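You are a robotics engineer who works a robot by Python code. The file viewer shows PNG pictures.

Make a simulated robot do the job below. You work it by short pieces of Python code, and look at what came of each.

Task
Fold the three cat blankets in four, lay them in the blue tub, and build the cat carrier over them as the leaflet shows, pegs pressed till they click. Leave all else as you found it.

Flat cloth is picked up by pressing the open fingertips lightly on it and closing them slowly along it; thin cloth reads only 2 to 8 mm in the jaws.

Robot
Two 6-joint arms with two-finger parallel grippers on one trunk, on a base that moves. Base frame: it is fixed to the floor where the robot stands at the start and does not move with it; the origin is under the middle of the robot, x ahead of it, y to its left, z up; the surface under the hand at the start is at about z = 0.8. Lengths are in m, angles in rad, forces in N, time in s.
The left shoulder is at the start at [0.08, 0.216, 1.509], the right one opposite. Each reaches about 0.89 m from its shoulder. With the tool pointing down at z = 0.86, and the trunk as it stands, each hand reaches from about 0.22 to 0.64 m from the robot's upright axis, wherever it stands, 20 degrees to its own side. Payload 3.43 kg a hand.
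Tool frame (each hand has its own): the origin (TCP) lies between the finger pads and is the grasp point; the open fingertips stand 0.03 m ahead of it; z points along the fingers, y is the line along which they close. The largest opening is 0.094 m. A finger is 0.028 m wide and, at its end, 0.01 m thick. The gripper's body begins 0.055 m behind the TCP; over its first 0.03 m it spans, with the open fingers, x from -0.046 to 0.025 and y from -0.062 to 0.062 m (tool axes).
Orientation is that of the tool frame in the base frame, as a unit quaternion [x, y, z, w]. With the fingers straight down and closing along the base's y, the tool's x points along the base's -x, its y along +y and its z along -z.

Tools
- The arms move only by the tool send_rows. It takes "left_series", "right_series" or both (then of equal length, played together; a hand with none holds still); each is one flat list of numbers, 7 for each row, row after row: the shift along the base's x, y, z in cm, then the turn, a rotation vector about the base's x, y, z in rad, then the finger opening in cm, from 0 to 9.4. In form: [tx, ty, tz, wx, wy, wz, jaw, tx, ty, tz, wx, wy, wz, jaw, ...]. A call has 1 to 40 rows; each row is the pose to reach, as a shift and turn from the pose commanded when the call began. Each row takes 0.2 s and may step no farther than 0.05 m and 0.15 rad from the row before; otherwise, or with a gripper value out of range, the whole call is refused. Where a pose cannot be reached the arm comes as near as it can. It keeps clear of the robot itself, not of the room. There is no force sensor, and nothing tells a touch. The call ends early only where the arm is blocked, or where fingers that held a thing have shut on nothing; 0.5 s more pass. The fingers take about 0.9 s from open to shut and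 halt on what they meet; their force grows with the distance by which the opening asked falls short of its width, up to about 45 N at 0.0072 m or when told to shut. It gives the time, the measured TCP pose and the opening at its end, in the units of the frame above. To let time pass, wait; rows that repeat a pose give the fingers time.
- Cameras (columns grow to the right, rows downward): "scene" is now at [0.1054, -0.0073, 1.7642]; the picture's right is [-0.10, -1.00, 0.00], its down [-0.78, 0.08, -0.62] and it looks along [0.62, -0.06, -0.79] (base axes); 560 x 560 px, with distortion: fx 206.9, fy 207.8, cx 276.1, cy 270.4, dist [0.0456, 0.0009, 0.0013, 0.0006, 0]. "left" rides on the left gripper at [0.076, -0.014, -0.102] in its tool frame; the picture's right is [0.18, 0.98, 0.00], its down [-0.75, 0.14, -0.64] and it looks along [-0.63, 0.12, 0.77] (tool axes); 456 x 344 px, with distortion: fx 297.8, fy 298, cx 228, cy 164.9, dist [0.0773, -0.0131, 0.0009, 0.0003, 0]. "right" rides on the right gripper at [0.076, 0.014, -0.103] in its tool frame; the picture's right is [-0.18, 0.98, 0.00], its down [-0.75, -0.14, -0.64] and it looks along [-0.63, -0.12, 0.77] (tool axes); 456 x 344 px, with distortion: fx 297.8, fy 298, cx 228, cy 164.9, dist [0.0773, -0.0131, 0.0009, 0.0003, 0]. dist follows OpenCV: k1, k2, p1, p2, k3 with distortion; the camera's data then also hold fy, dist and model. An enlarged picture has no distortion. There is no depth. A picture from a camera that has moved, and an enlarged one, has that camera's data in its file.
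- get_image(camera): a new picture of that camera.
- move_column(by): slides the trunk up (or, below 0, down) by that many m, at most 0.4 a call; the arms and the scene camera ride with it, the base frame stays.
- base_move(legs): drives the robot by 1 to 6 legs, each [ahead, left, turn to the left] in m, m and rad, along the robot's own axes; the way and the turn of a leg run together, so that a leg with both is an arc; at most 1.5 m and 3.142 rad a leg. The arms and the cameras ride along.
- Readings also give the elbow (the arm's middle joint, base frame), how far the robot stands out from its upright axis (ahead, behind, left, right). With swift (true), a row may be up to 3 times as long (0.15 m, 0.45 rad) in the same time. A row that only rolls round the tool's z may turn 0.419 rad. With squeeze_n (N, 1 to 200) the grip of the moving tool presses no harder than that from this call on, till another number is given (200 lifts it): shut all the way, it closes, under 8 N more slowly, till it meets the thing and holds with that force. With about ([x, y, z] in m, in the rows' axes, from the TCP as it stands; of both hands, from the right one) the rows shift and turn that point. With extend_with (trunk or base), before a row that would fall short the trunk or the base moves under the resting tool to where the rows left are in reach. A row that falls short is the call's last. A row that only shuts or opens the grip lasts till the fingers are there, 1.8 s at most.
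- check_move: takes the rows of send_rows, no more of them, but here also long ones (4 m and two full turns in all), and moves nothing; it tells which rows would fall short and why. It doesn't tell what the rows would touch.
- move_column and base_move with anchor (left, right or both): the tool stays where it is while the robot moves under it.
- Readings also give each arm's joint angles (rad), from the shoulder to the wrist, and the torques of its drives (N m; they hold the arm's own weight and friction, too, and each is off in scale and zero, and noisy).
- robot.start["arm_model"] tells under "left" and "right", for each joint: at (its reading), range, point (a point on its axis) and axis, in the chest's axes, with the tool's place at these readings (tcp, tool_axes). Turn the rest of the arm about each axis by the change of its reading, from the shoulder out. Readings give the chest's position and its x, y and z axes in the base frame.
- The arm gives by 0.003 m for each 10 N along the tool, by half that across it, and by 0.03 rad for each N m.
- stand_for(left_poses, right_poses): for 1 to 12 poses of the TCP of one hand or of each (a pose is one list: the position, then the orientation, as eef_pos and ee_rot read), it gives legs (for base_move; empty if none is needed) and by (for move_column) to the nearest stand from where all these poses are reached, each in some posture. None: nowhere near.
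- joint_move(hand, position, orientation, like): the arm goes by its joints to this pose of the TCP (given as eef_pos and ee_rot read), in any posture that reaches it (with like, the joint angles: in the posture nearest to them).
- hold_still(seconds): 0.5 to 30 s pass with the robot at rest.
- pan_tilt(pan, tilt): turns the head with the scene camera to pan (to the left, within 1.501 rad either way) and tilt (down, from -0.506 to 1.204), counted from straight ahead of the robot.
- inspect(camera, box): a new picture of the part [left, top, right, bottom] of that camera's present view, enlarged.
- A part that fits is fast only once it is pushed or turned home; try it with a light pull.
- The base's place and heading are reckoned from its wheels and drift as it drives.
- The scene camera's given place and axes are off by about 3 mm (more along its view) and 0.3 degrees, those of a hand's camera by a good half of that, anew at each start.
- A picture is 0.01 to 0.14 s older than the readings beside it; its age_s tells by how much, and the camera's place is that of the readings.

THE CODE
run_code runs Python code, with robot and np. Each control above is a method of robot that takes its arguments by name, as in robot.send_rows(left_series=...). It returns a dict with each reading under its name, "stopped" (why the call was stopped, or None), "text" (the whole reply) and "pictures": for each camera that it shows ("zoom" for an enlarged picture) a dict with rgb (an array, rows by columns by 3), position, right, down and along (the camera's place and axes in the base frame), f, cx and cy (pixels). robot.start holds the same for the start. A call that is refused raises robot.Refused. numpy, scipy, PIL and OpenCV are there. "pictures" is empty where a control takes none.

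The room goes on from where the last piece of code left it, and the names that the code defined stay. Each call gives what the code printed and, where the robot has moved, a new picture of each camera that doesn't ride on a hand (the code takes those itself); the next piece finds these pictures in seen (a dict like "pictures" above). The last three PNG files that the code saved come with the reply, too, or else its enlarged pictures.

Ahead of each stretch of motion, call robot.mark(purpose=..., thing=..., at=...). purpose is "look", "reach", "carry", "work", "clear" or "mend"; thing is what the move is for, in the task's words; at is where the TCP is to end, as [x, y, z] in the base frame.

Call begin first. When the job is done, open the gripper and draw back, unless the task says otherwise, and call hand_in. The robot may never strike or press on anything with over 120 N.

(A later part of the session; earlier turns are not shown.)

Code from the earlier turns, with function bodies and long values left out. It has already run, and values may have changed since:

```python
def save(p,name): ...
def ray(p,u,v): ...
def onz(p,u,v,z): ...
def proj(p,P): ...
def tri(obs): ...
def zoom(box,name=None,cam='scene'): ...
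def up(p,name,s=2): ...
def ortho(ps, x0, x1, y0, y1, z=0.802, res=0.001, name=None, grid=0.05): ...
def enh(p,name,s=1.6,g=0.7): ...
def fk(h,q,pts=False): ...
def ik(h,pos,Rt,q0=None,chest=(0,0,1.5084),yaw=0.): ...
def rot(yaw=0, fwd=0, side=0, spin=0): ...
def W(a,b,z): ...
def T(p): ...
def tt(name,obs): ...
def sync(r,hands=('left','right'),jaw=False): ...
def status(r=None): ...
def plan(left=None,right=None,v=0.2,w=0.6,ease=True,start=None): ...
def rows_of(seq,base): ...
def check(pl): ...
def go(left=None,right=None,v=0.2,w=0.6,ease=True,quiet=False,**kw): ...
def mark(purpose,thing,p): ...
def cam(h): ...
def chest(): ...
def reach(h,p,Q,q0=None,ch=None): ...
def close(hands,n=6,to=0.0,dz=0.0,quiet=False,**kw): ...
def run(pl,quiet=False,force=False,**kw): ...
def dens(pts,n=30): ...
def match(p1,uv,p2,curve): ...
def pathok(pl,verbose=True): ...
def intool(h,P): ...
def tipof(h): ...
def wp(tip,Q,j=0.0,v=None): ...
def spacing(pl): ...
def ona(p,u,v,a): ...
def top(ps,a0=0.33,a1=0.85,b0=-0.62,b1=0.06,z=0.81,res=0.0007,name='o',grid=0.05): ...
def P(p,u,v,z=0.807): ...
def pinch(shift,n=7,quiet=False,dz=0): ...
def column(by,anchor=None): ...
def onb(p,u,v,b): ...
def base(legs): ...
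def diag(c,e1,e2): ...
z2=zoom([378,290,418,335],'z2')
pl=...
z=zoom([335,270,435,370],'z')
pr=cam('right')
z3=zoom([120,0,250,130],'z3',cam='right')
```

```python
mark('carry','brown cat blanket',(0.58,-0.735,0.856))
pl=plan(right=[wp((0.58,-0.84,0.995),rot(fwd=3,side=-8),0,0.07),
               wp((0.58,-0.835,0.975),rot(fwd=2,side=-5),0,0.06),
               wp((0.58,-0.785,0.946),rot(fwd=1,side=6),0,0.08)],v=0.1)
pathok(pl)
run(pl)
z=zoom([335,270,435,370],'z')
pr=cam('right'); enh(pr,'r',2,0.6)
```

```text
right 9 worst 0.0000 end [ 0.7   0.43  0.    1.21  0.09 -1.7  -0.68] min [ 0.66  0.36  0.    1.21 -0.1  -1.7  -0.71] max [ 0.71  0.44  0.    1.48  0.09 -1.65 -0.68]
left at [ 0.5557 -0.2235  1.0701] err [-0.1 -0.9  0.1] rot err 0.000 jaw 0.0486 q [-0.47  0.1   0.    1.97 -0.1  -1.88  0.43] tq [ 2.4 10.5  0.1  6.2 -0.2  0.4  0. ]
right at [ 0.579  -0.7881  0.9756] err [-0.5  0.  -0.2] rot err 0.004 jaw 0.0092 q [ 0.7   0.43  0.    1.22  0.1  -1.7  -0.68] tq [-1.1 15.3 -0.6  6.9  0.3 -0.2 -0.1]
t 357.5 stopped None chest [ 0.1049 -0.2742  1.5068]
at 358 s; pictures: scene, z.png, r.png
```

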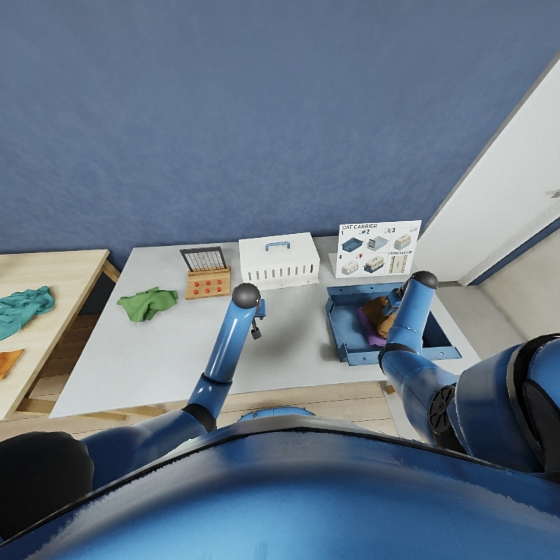

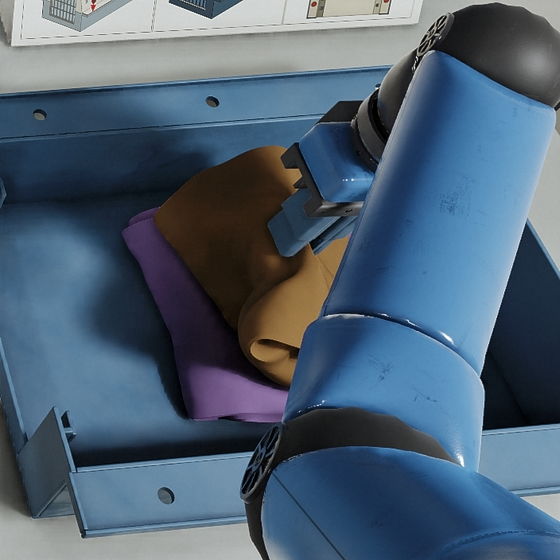

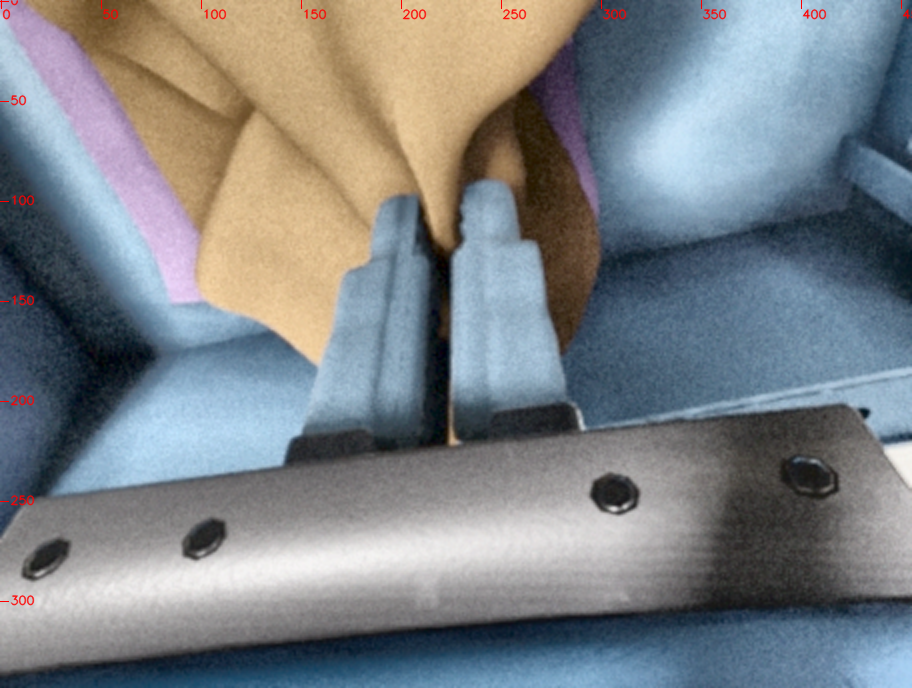

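```python
z3=zoom([0,0,240,190],'z3',cam='right'); enh(z3,'z3e',2.2,0.8)
for uv in [(85,150),(40,22),(99,110),(125,58),(97,135),(103,150),(130,160),(65,5),(115,55)]:
    print(uv,[np.round(P(pr,*uv,zz),3).tolist() for zz in (0.825,0.84,0.86,0.88)])
```

```text
(85, 150) [[0.658, -0.931, 0.825], [0.648, -0.922, 0.84], [0.636, -0.911, 0.86], [0.623, -0.899, 0.88]]
(40, 22) [[0.545, -0.905, 0.825], [0.542, -0.898, 0.84], [0.539, -0.888, 0.86], [0.535, -0.879, 0.88]]
(99, 110) [[0.62, -0.899, 0.825], [0.613, -0.892, 0.84], [0.603, -0.883, 0.86], [0.594, -0.874, 0.88]]
(125, 58) [[0.581, -0.858, 0.825], [0.576, -0.854, 0.84], [0.57, -0.848, 0.86], [0.563, -0.842, 0.88]]
(97, 135) [[0.644, -0.912, 0.825], [0.636, -0.905, 0.84], [0.624, -0.895, 0.86], [0.613, -0.885, 0.88]]
(103, 150) [[0.662, -0.915, 0.825], [0.652, -0.907, 0.84], [0.64, -0.897, 0.86], [0.627, -0.887, 0.88]]
(130, 160) [[0.681, -0.895, 0.825], [0.67, -0.889, 0.84], [0.656, -0.88, 0.86], [0.642, -0.871, 0.88]]
(65, 5) [[0.538, -0.883, 0.825], [0.536, -0.877, 0.84], [0.533, -0.869, 0.86], [0.53, -0.861, 0.88]]
(115, 55) [[0.577, -0.864, 0.825], [0.572, -0.86, 0.84], [0.566, -0.853, 0.86], [0.56, -0.847, 0.88]]
at 358 s; pictures: z3.png, z3e.png
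```

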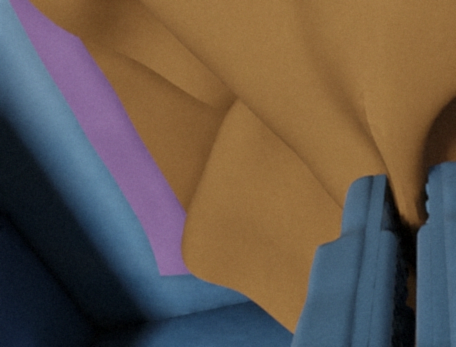

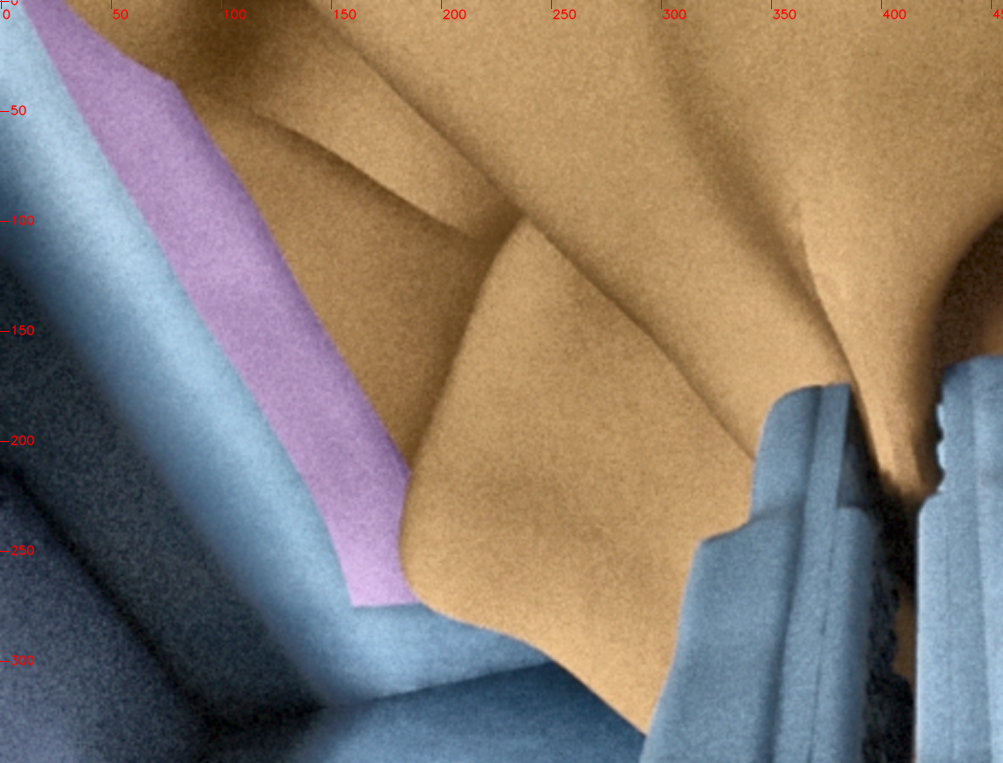

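```python
mark('mend','brown cat blanket',(0.58,-0.865,1.03))
pl=plan(right=[wp((0.58,-0.80,1.0),rot(fwd=3,side=6),0,0.1),
               wp((0.58,-0.825,1.032),rot(fwd=4,side=6),0,0.08),
               wp((0.58,-0.862,1.032),rot(fwd=4,side=6),0,0.06)],v=0.1)
pathok(pl)
run(pl)
z=zoom([335,270,435,370],'z')
pr=cam('right'); enh(pr,'r',2,0.7)
```

```text
right 11 worst 0.0000 end [ 0.82  0.58  0.    1.23  0.13 -1.84 -0.78] min [ 0.7   0.43  0.    1.23  0.09 -1.89 -0.78] max [ 0.82  0.58  0.    1.38  0.13 -1.71 -0.68]
left at [ 0.5558 -0.2235  1.07  ] err [ 0.  -0.9  0. ] rot err 0.000 jaw 0.0486 q [-0.47  0.1   0.    1.97 -0.1  -1.88  0.43] tq [ 2.6 11.  -0.2  6.1 -0.2  0.3  0. ]
right at [ 0.5777 -0.8653  1.0619] err [-0.2 -0.2  0.1] rot err 0.004 jaw 0.0092 q [ 0.82  0.58  0.    1.23  0.13 -1.84 -0.78] tq [-0.7 17.2 -0.4  7.5  0.2 -0.2 -0.2]
t 360.1 stopped None chest [ 0.1051 -0.2743  1.5068]
at 361 s; pictures: scene, z.png, r.png
```

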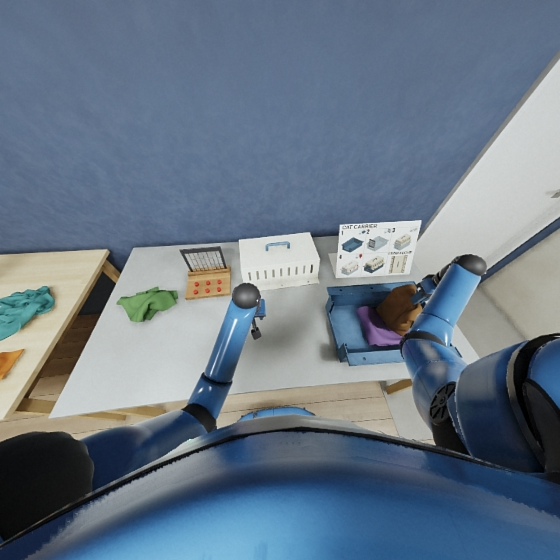

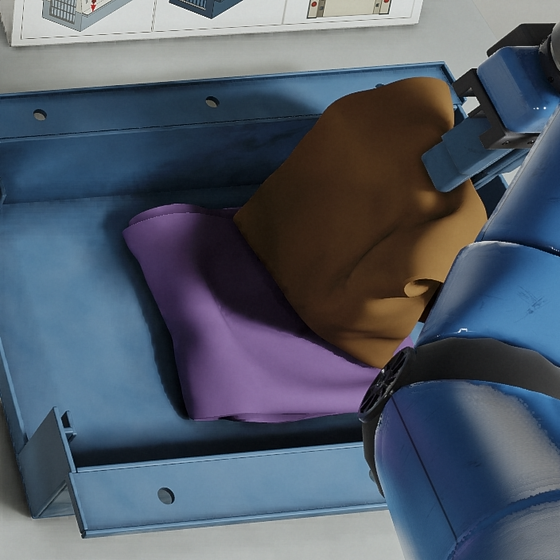

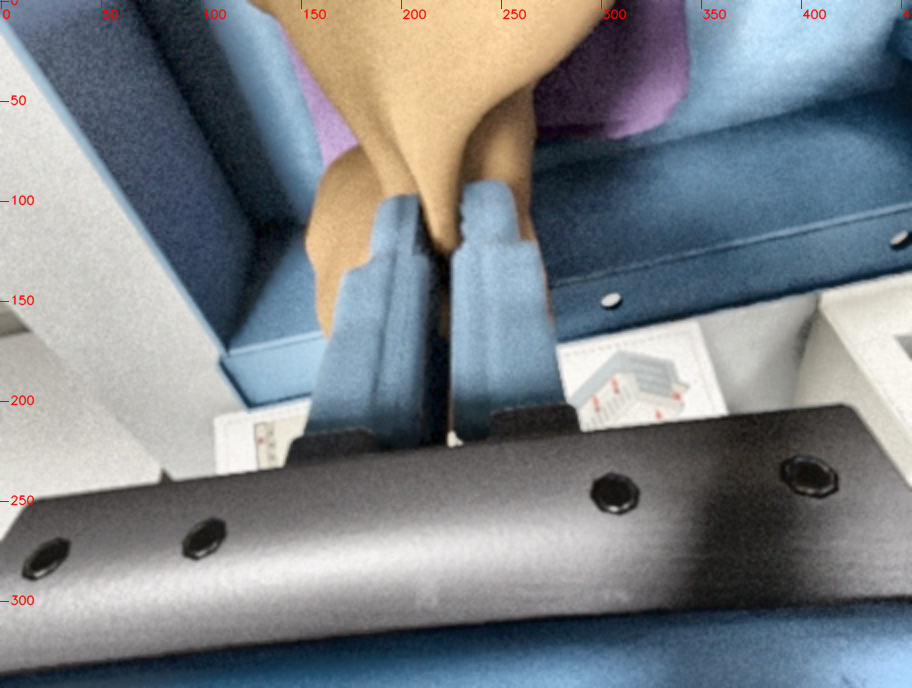

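```python
z3=zoom([100,0,300,180],'z3',cam='right'); enh(z3,'z3e',2.2,0.9)
for uv in [(153,120),(165,165),(178,73),(160,83),(140,25),(125,0)]:
    print(uv,[np.round(P(pr,*uv,zz),3).tolist() for zz in (0.84,0.88,0.92,0.96,1.0)])
z2=zoom([372,280,428,340],'z2'); enh(z2,'z2e',1.6,0.6)
```

```text
(153, 120) [[0.693, -0.956, 0.84], [0.668, -0.944, 0.88], [0.644, -0.933, 0.92], [0.619, -0.921, 0.96], [0.594, -0.909, 1.0]]
(165, 165) [[0.77, -0.967, 0.84], [0.735, -0.954, 0.88], [0.701, -0.941, 0.92], [0.666, -0.927, 0.96], [0.632, -0.914, 1.0]]
(178, 73) [[0.642, -0.908, 0.84], [0.623, -0.902, 0.88], [0.605, -0.896, 0.92], [0.586, -0.891, 0.96], [0.568, -0.885, 1.0]]
(160, 83) [[0.648, -0.931, 0.84], [0.629, -0.922, 0.88], [0.61, -0.914, 0.92], [0.591, -0.905, 0.96], [0.571, -0.896, 1.0]]
(140, 25) [[0.586, -0.929, 0.84], [0.575, -0.92, 0.88], [0.563, -0.912, 0.92], [0.552, -0.904, 0.96], [0.54, -0.895, 1.0]]
(125, 0) [[0.564, -0.933, 0.84], [0.555, -0.925, 0.88], [0.546, -0.916, 0.92], [0.538, -0.907, 0.96], [0.529, -0.898, 1.0]]
at 361 s; pictures: z3e.png, z2.png, z2e.png
```

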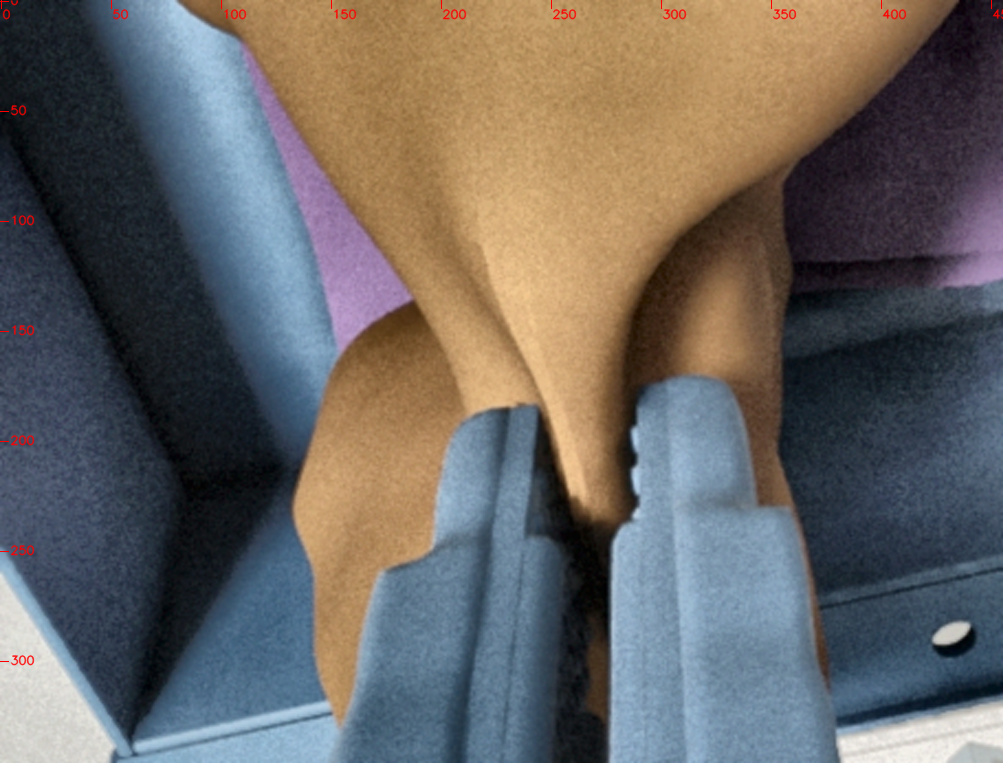

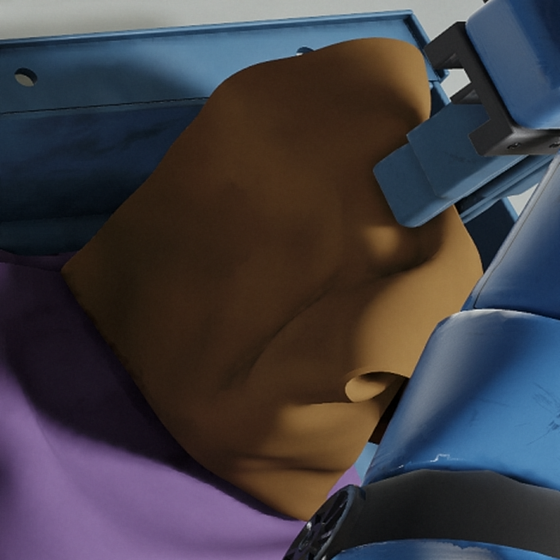

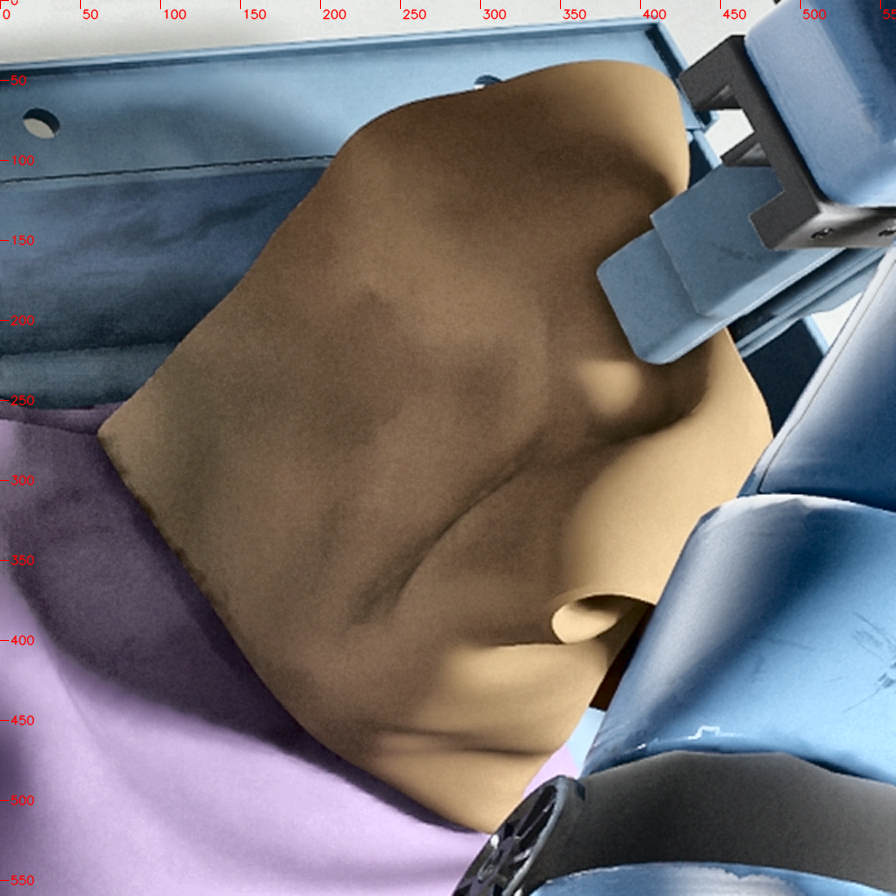

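```python
pl=plan(right=[wp((0.58,-0.872,1.052),rot(fwd=5,side=2),0,0.08),
               wp((0.58,-0.902,1.045),rot(fwd=5,side=-2),0,0.08)],v=0.1)
pathok(pl)
run(pl)
z=zoom([345,260,445,360],'z')
pr=cam('right'); enh(pr,'r',2,0.8)
```

```text
right 5 worst 0.0000 end [ 0.83  0.6   0.    1.25  0.04 -1.76 -0.82] min [ 0.82  0.57  0.    1.25  0.04 -1.86 -0.82] max [ 0.83  0.6   0.    1.31  0.12 -1.76 -0.77]
left at [ 0.5557 -0.2235  1.0701] err [-0.1 -0.9  0.1] rot err 0.000 jaw 0.0486 q [-0.47  0.1   0.    1.97 -0.1  -1.88  0.43] tq [ 2.7 10.7  0.   6.3 -0.2  0.3  0. ]
right at [ 0.577  -0.901   1.0746] err [-0.4 -0.1 -0.3] rot err 0.007 jaw 0.0092 q [ 0.84  0.6   0.    1.25  0.05 -1.76 -0.82] tq [-1.3 18.1 -0.7  7.6 -0.1  0.2 -0. ]
t 362.8 stopped None chest [ 0.105  -0.2744  1.5068]
at 363 s; pictures: scene, z.png, r.png
```

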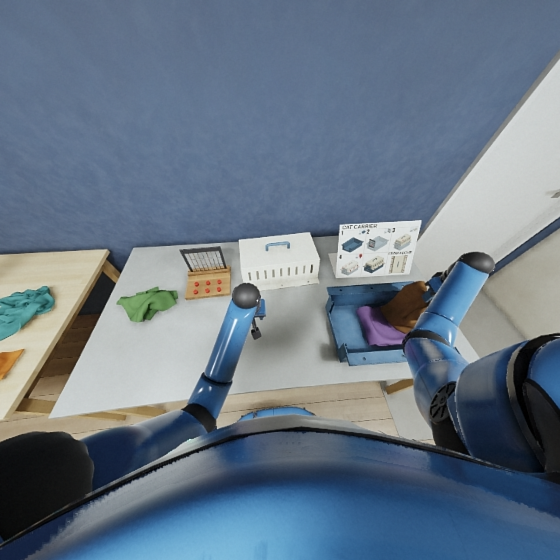

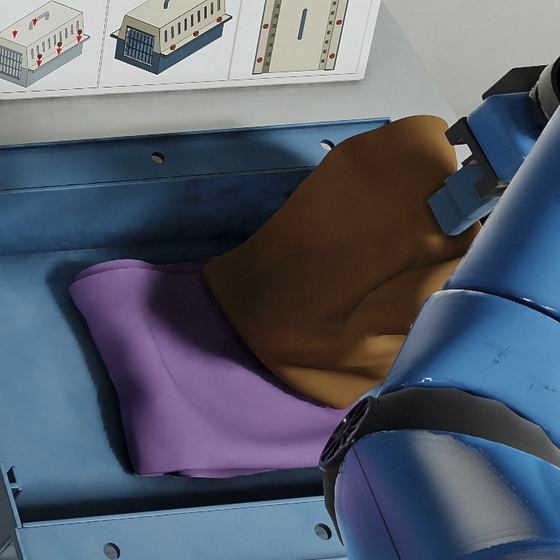

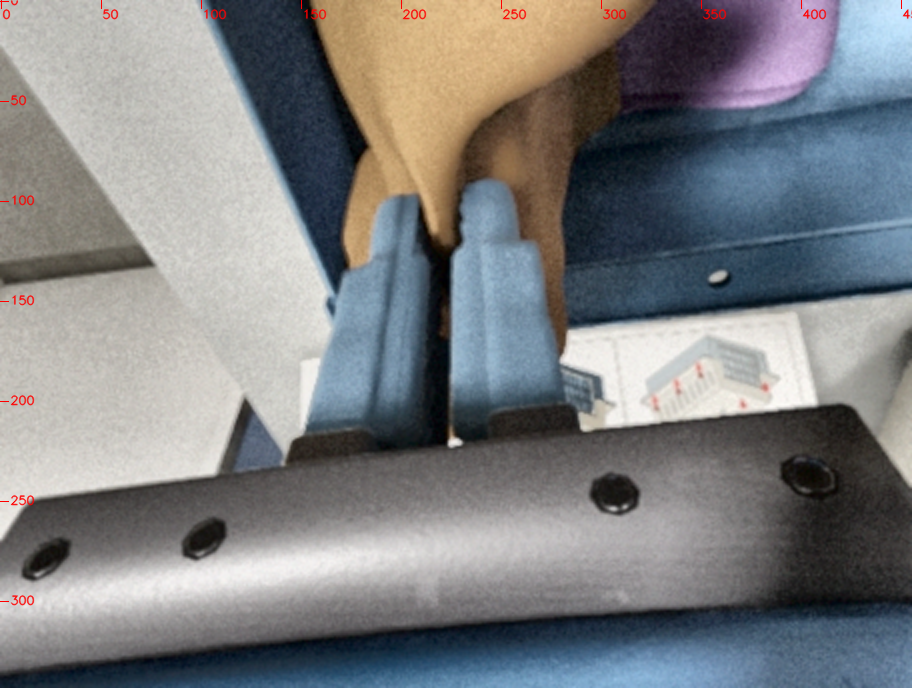

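```python
print('before',P(z2,62,270,0.84),P(z2,190,455,0.84),P(z2,305,520,0.84))
z4=zoom([372,290,412,335],'z4'); enh(z4,'z4e',1.7,0.5)
print('now',P(z,203,270,0.84),P(z,265,365,0.84),P(z,348,408,0.84))
z3=zoom([250,0,360,110],'z3',cam='right'); enh(z3,'z3e',2.2,0.55)
```

```text
before [ 0.6532 -0.8095  0.84  ] [ 0.5496 -0.8337  0.84  ] [ 0.5131 -0.875   0.84  ]
now [ 0.6545 -0.8309  0.84  ] [ 0.5652 -0.8476  0.84  ] [ 0.5239 -0.8987  0.84  ]
at 365 s; pictures: z4e.png, z3.png, z3e.png
```

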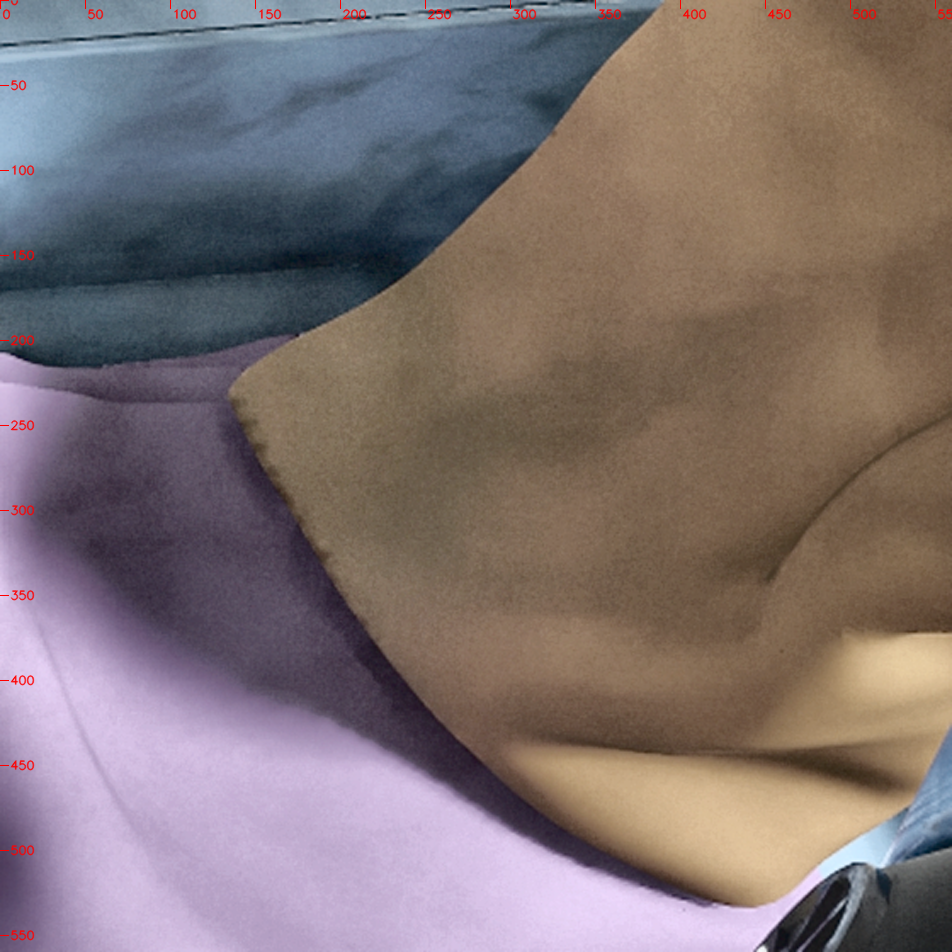

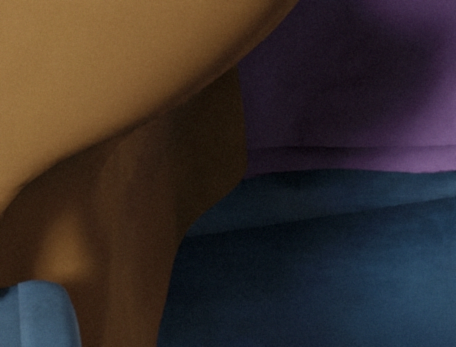

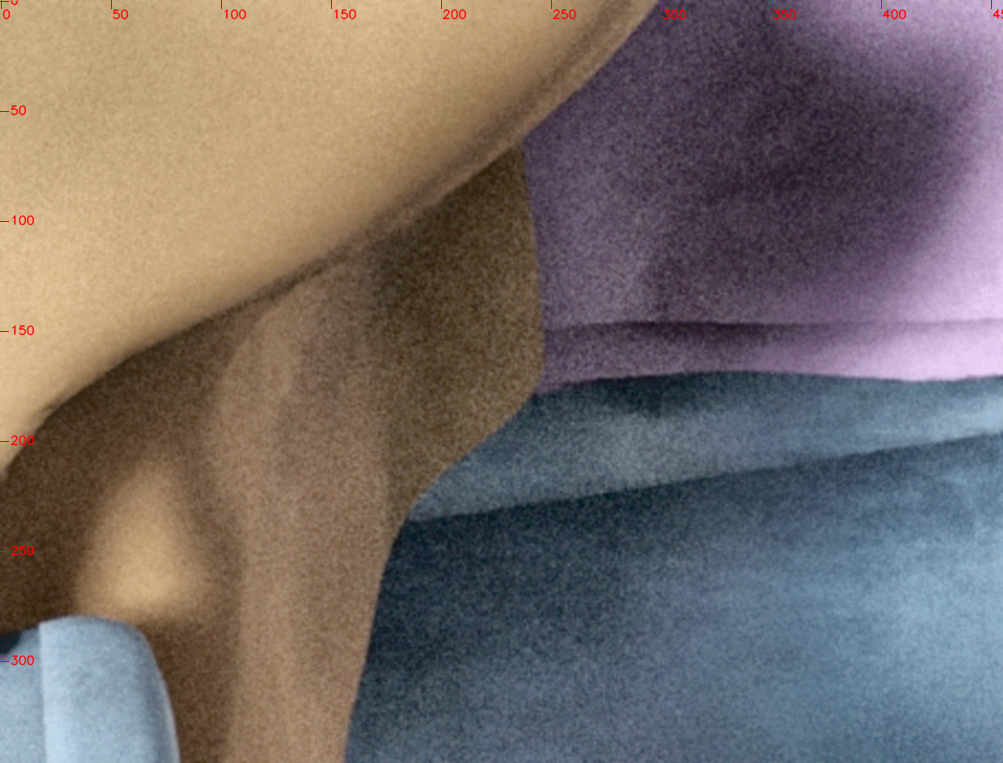

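```python
mark('carry','brown cat blanket',(0.58,-0.75,0.856))
pl=plan(right=[wp((0.58,-0.903,1.014),rot(fwd=4,side=-6),0,0.07),
               wp((0.58,-0.868,0.998),rot(fwd=3,side=-4),0,0.07),
               wp((0.58,-0.826,0.981),rot(fwd=2,side=0),0,0.07),
               wp((0.58,-0.785,0.950),rot(fwd=1,side=6),0,0.07)],v=0.1)
pathok(pl)
run(pl)
z=zoom([335,270,435,370],'z')
pr=cam('right'); enh(pr,'r',2,0.8)
```

```text
right 14 worst 0.0000 end [ 0.7   0.43  0.    1.23  0.09 -1.71 -0.68] min [ 0.7   0.43  0.    1.21 -0.02 -1.75 -0.82] max [ 0.83  0.59  0.    1.29  0.09 -1.65 -0.68]
left at [ 0.5557 -0.2233  1.0701] err [-0.1 -0.7  0.1] rot err 0.000 jaw 0.0486 q [-0.47  0.1   0.    1.97 -0.1  -1.88  0.43] tq [ 2.7 10.5 -0.1  6.2 -0.2  0.4  0. ]
right at [ 0.5792 -0.7876  0.9794] err [-0.3  0.6 -0.4] rot err 0.004 jaw 0.0089 q [ 0.7   0.43  0.    1.23  0.09 -1.71 -0.68] tq [-0.7 15.4 -0.8  7.   0.3 -0.2 -0. ]
t 368.1 stopped None chest [ 0.105  -0.2741  1.5068]
at 369 s; pictures: scene, z.png, r.png
```

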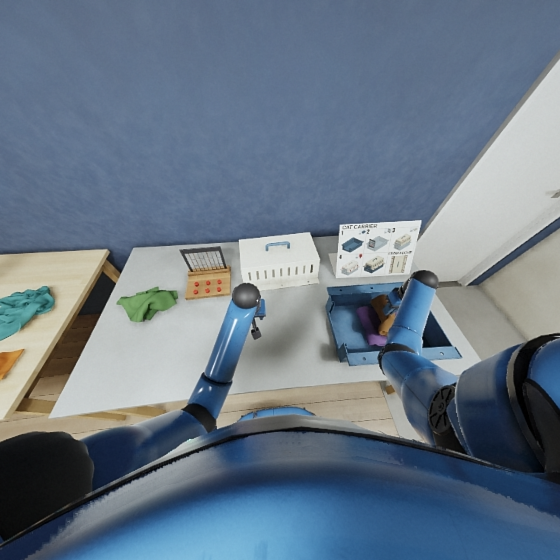

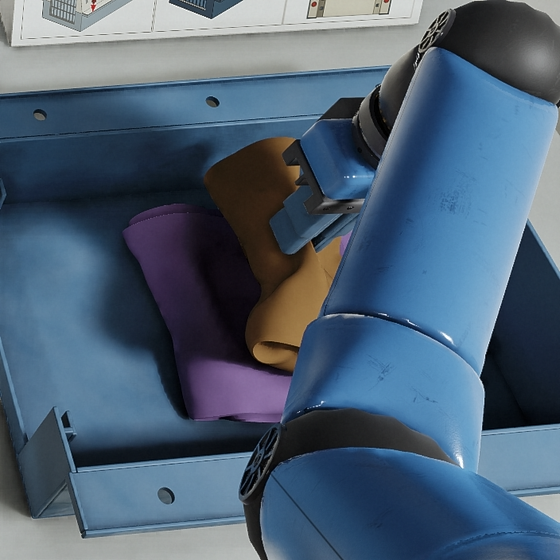

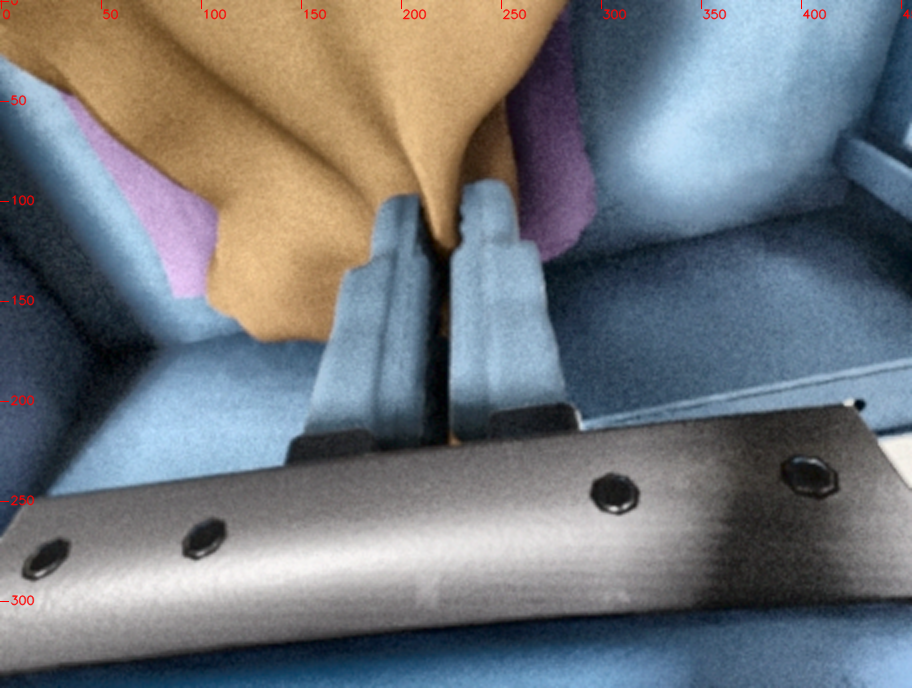

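```python
z3=zoom([0,0,240,190],'z3',cam='right'); enh(z3,'z3e',2.2,0.9)
for uv in [(0,28),(35,47),(108,103),(103,148),(127,170),(160,170)]:
    print(uv,[np.round(P(pr,*uv,zz),3).tolist() for zz in (0.83,0.845,0.86,0.88)])
z2=zoom([362,285,412,345],'z2'); enh(z2,'z2e',1.6,0.6)
```

```text
(0, 28) [[0.543, -0.933, 0.83], [0.541, -0.924, 0.845], [0.538, -0.916, 0.86], [0.535, -0.904, 0.88]]
(35, 47) [[0.56, -0.919, 0.83], [0.556, -0.911, 0.845], [0.553, -0.903, 0.86], [0.548, -0.892, 0.88]]
(108, 103) [[0.615, -0.888, 0.83], [0.608, -0.882, 0.845], [0.601, -0.876, 0.86], [0.592, -0.868, 0.88]]
(103, 148) [[0.66, -0.914, 0.83], [0.65, -0.907, 0.845], [0.641, -0.899, 0.86], [0.628, -0.888, 0.88]]
(127, 170) [[0.692, -0.904, 0.83], [0.681, -0.897, 0.845], [0.67, -0.89, 0.86], [0.654, -0.88, 0.88]]
(160, 170) [[0.702, -0.871, 0.83], [0.69, -0.866, 0.845], [0.678, -0.861, 0.86], [0.662, -0.854, 0.88]]
at 369 s; pictures: z3e.png, z2.png, z2e.png
```

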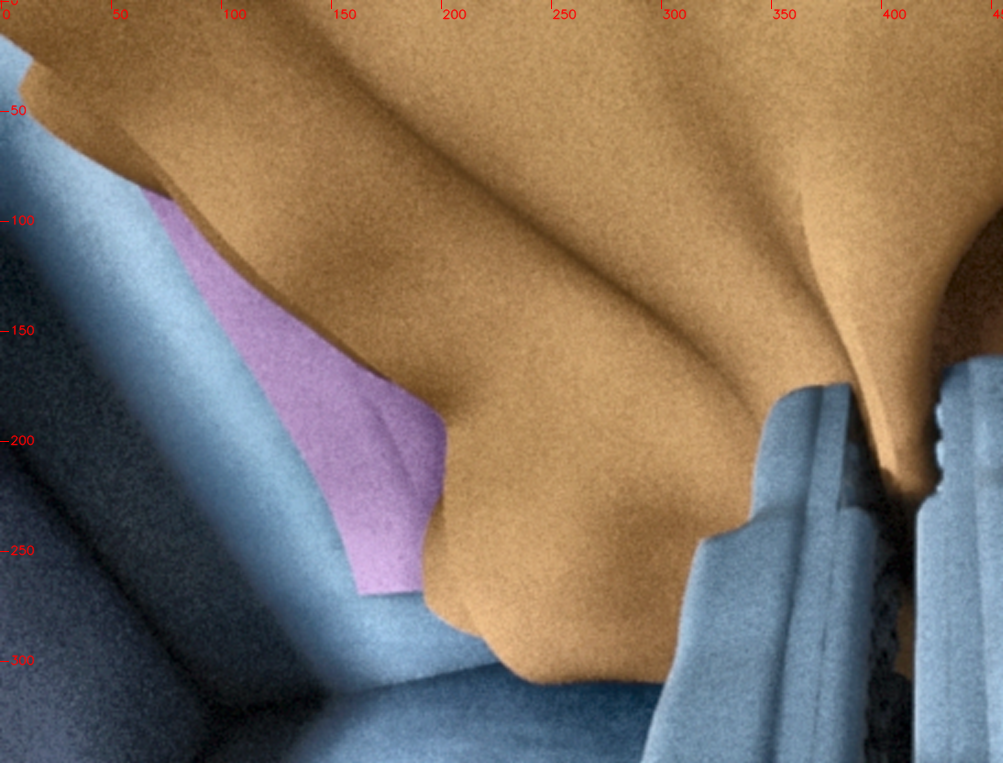

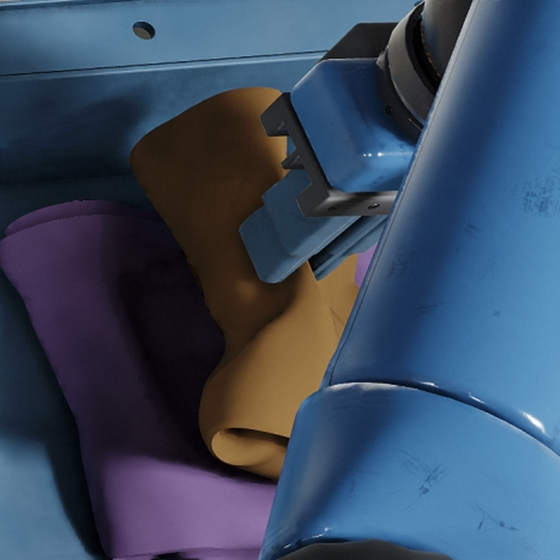

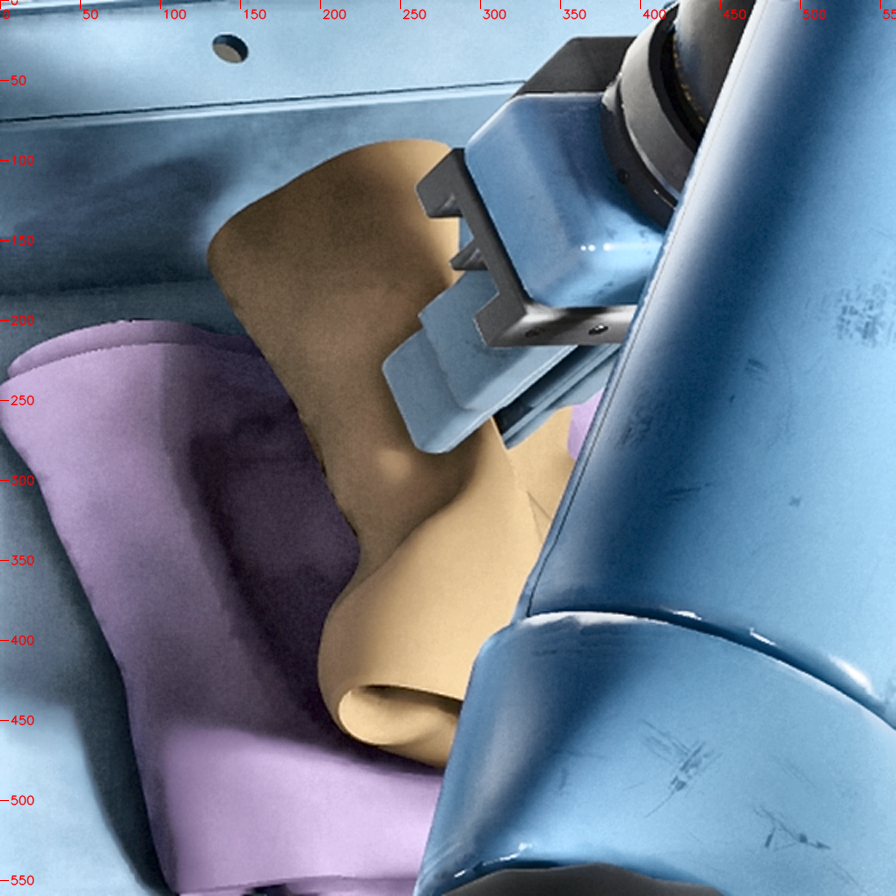

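```python
pl=plan(right=[wp((0.58,-0.757,0.915),rot(fwd=0,side=10),0,0.07),
               wp((0.58,-0.738,0.878),rot(fwd=-2,side=13),0,0.07)],v=0.1)
pathok(pl)
run(pl)
z=zoom([335,275,425,365],'z')
pr=cam('right'); enh(pr,'r',2,0.8)
```

```text
right 9 worst 0.0000 end [ 0.65  0.47  0.    0.92  0.16 -1.56 -0.66] min [ 0.65  0.42  0.    0.92  0.1  -1.71 -0.68] max [ 0.69  0.47  0.    1.22  0.16 -1.56 -0.66]
left at [ 0.5557 -0.2234  1.0701] err [-0.1 -0.8  0.1] rot err 0.000 jaw 0.0486 q [-0.47  0.1   0.    1.97 -0.1  -1.88  0.43] tq [ 2.8 11.  -0.1  6.3 -0.2  0.3  0. ]
right at [ 0.5812 -0.7447  0.9077] err [0.1 0.  0.5] rot err 0.004 jaw 0.0089 q [ 0.65  0.46  0.    0.93  0.16 -1.56 -0.66] tq [-1.3 15.2 -0.6  6.3  0.4 -0.3 -0.1]
t 370.8 stopped None chest [ 0.1049 -0.2742  1.5068]
at 371 s; pictures: scene, z.png, r.png
```

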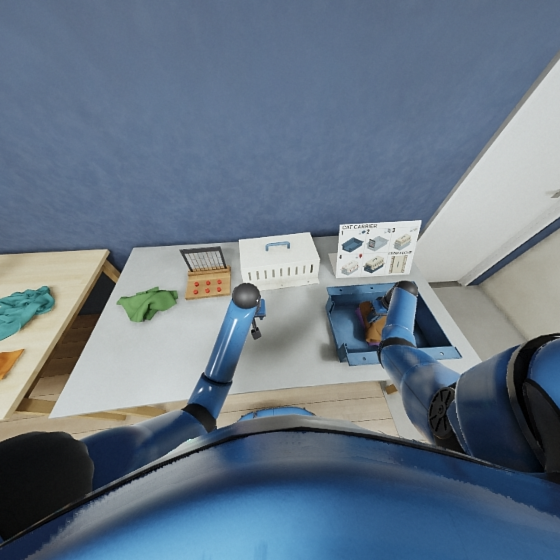

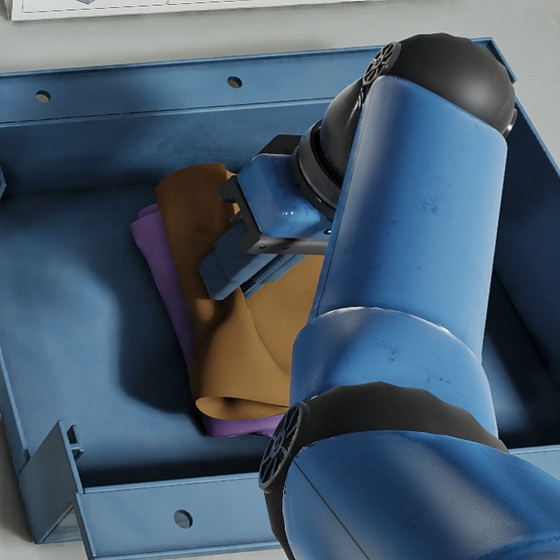

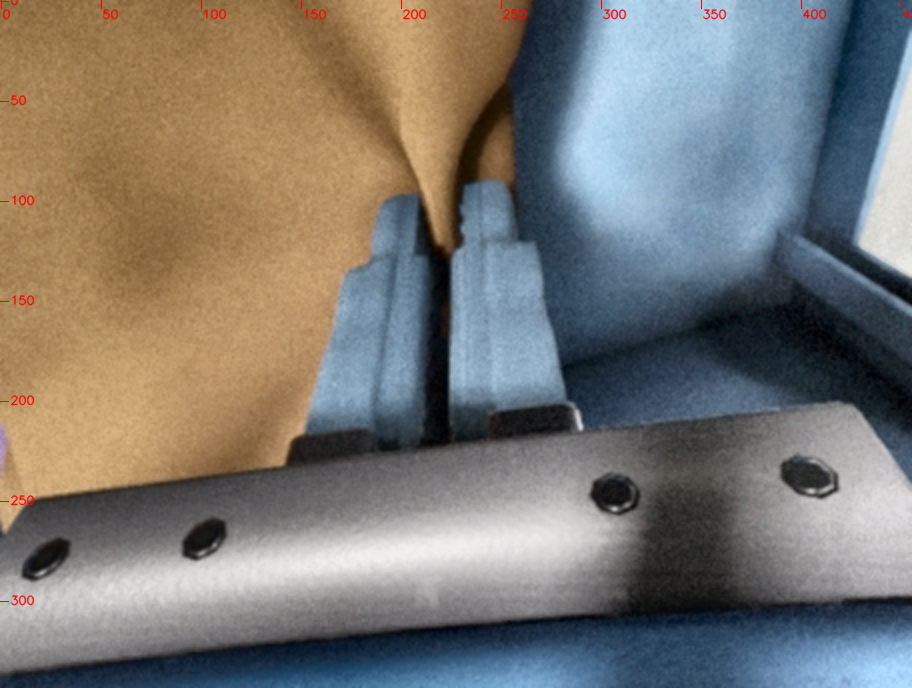

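```python
pl=plan(right=[wp((0.58,-0.738,0.862),rot(fwd=0,side=5),0,0.05)],v=0.1)
run(pl,quiet=True)
mark('clear','brown cat blanket',(0.60,-0.70,1.03))
pl=plan(right=[wp((0.58,-0.722,0.863),rot(fwd=0,side=4),0.045,0.025),
               wp((0.582,-0.722,0.90),rot(fwd=2,side=3),0.052,0.08),
               wp((0.61,-0.76,1.04),rot(fwd=10,side=0),0.055)],v=0.18)
pathok(pl)
run(pl)
z=zoom([335,275,425,365],'z')
pr=cam('right'); enh(pr,'r',2,0.8)
```

```text
right 12 worst 0.0000 end [ 0.62  0.36  0.    1.61  0.1  -1.83 -0.58] min [ 0.57  0.28  0.    1.02  0.06 -1.83 -0.61] max [ 0.62  0.38  0.    1.61  0.1  -1.46 -0.56]
left at [ 0.5557 -0.2234  1.0701] err [-0.1 -0.8  0.1] rot err 0.000 jaw 0.0486 q [-0.47  0.1   0.    1.97 -0.1  -1.88  0.43] tq [ 2.7 10.8  0.   6.3 -0.2  0.4  0. ]
right at [ 0.6046 -0.7603  1.0698] err [-0.2 -0.3  0.3] rot err 0.007 jaw 0.0554 q [ 0.63  0.36  0.    1.62  0.11 -1.83 -0.58] tq [-0.8 13.8 -0.6  6.8  0.   0.2 -0.1]
t 374.7 stopped None chest [ 0.1049 -0.2742  1.5068]
at 375 s; pictures: scene, z.png, r.png
```

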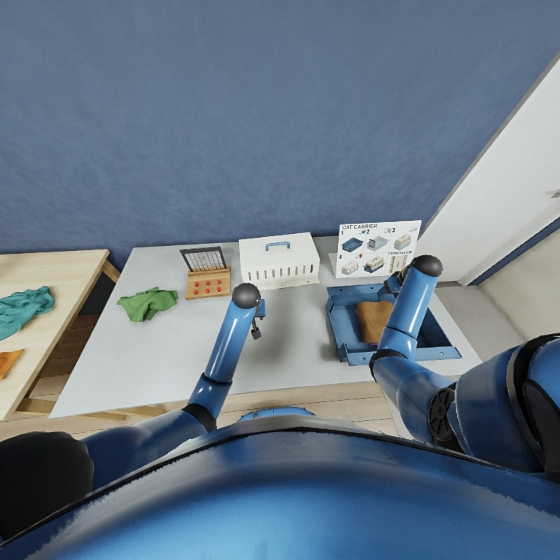

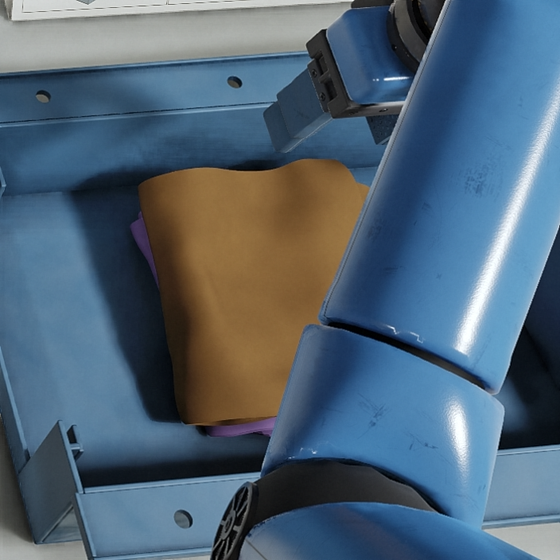

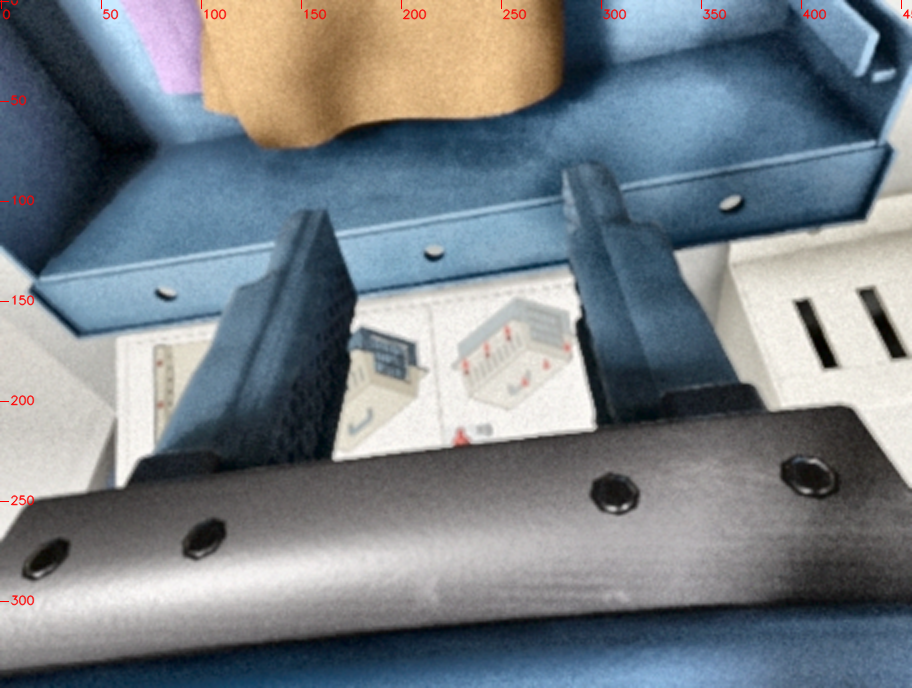

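```python
z3=zoom([60,0,200,100],'z3',cam='right'); enh(z3,'z3e',2.2,0.9)
pl=plan(right=[wp((0.60,-0.52,1.03),rot(fwd=10),0.055)],v=0.22)
run(pl)
z=zoom([350,285,425,360],'z'); enh(z,'ze',1.8,0.8)
top(z,0.40,0.74,-1.0,-0.6,0.855,0.0005,'t')
```

```text
left at [ 0.5558 -0.2234  1.0701] err [ 0.  -0.8  0.1] rot err 0.000 jaw 0.0486 q [-0.47  0.1   0.    1.97 -0.1  -1.88  0.43] tq [ 2.7 10.2 -0.1  6.6 -0.2  0.4  0. ]
right at [ 0.5941 -0.5195  1.0598] err [-0.7  0.5  0.3] rot err 0.006 jaw 0.0554 q [ 0.09  0.1   0.    1.94  0.02 -1.87 -0.08] tq [-0.7 10.1 -0.5  7.   0.   0.  -0.1]
t 376.6 stopped None chest [ 0.105  -0.2742  1.5068]
at 377 s; pictures: scene, z.png, ze.png, t.png
```

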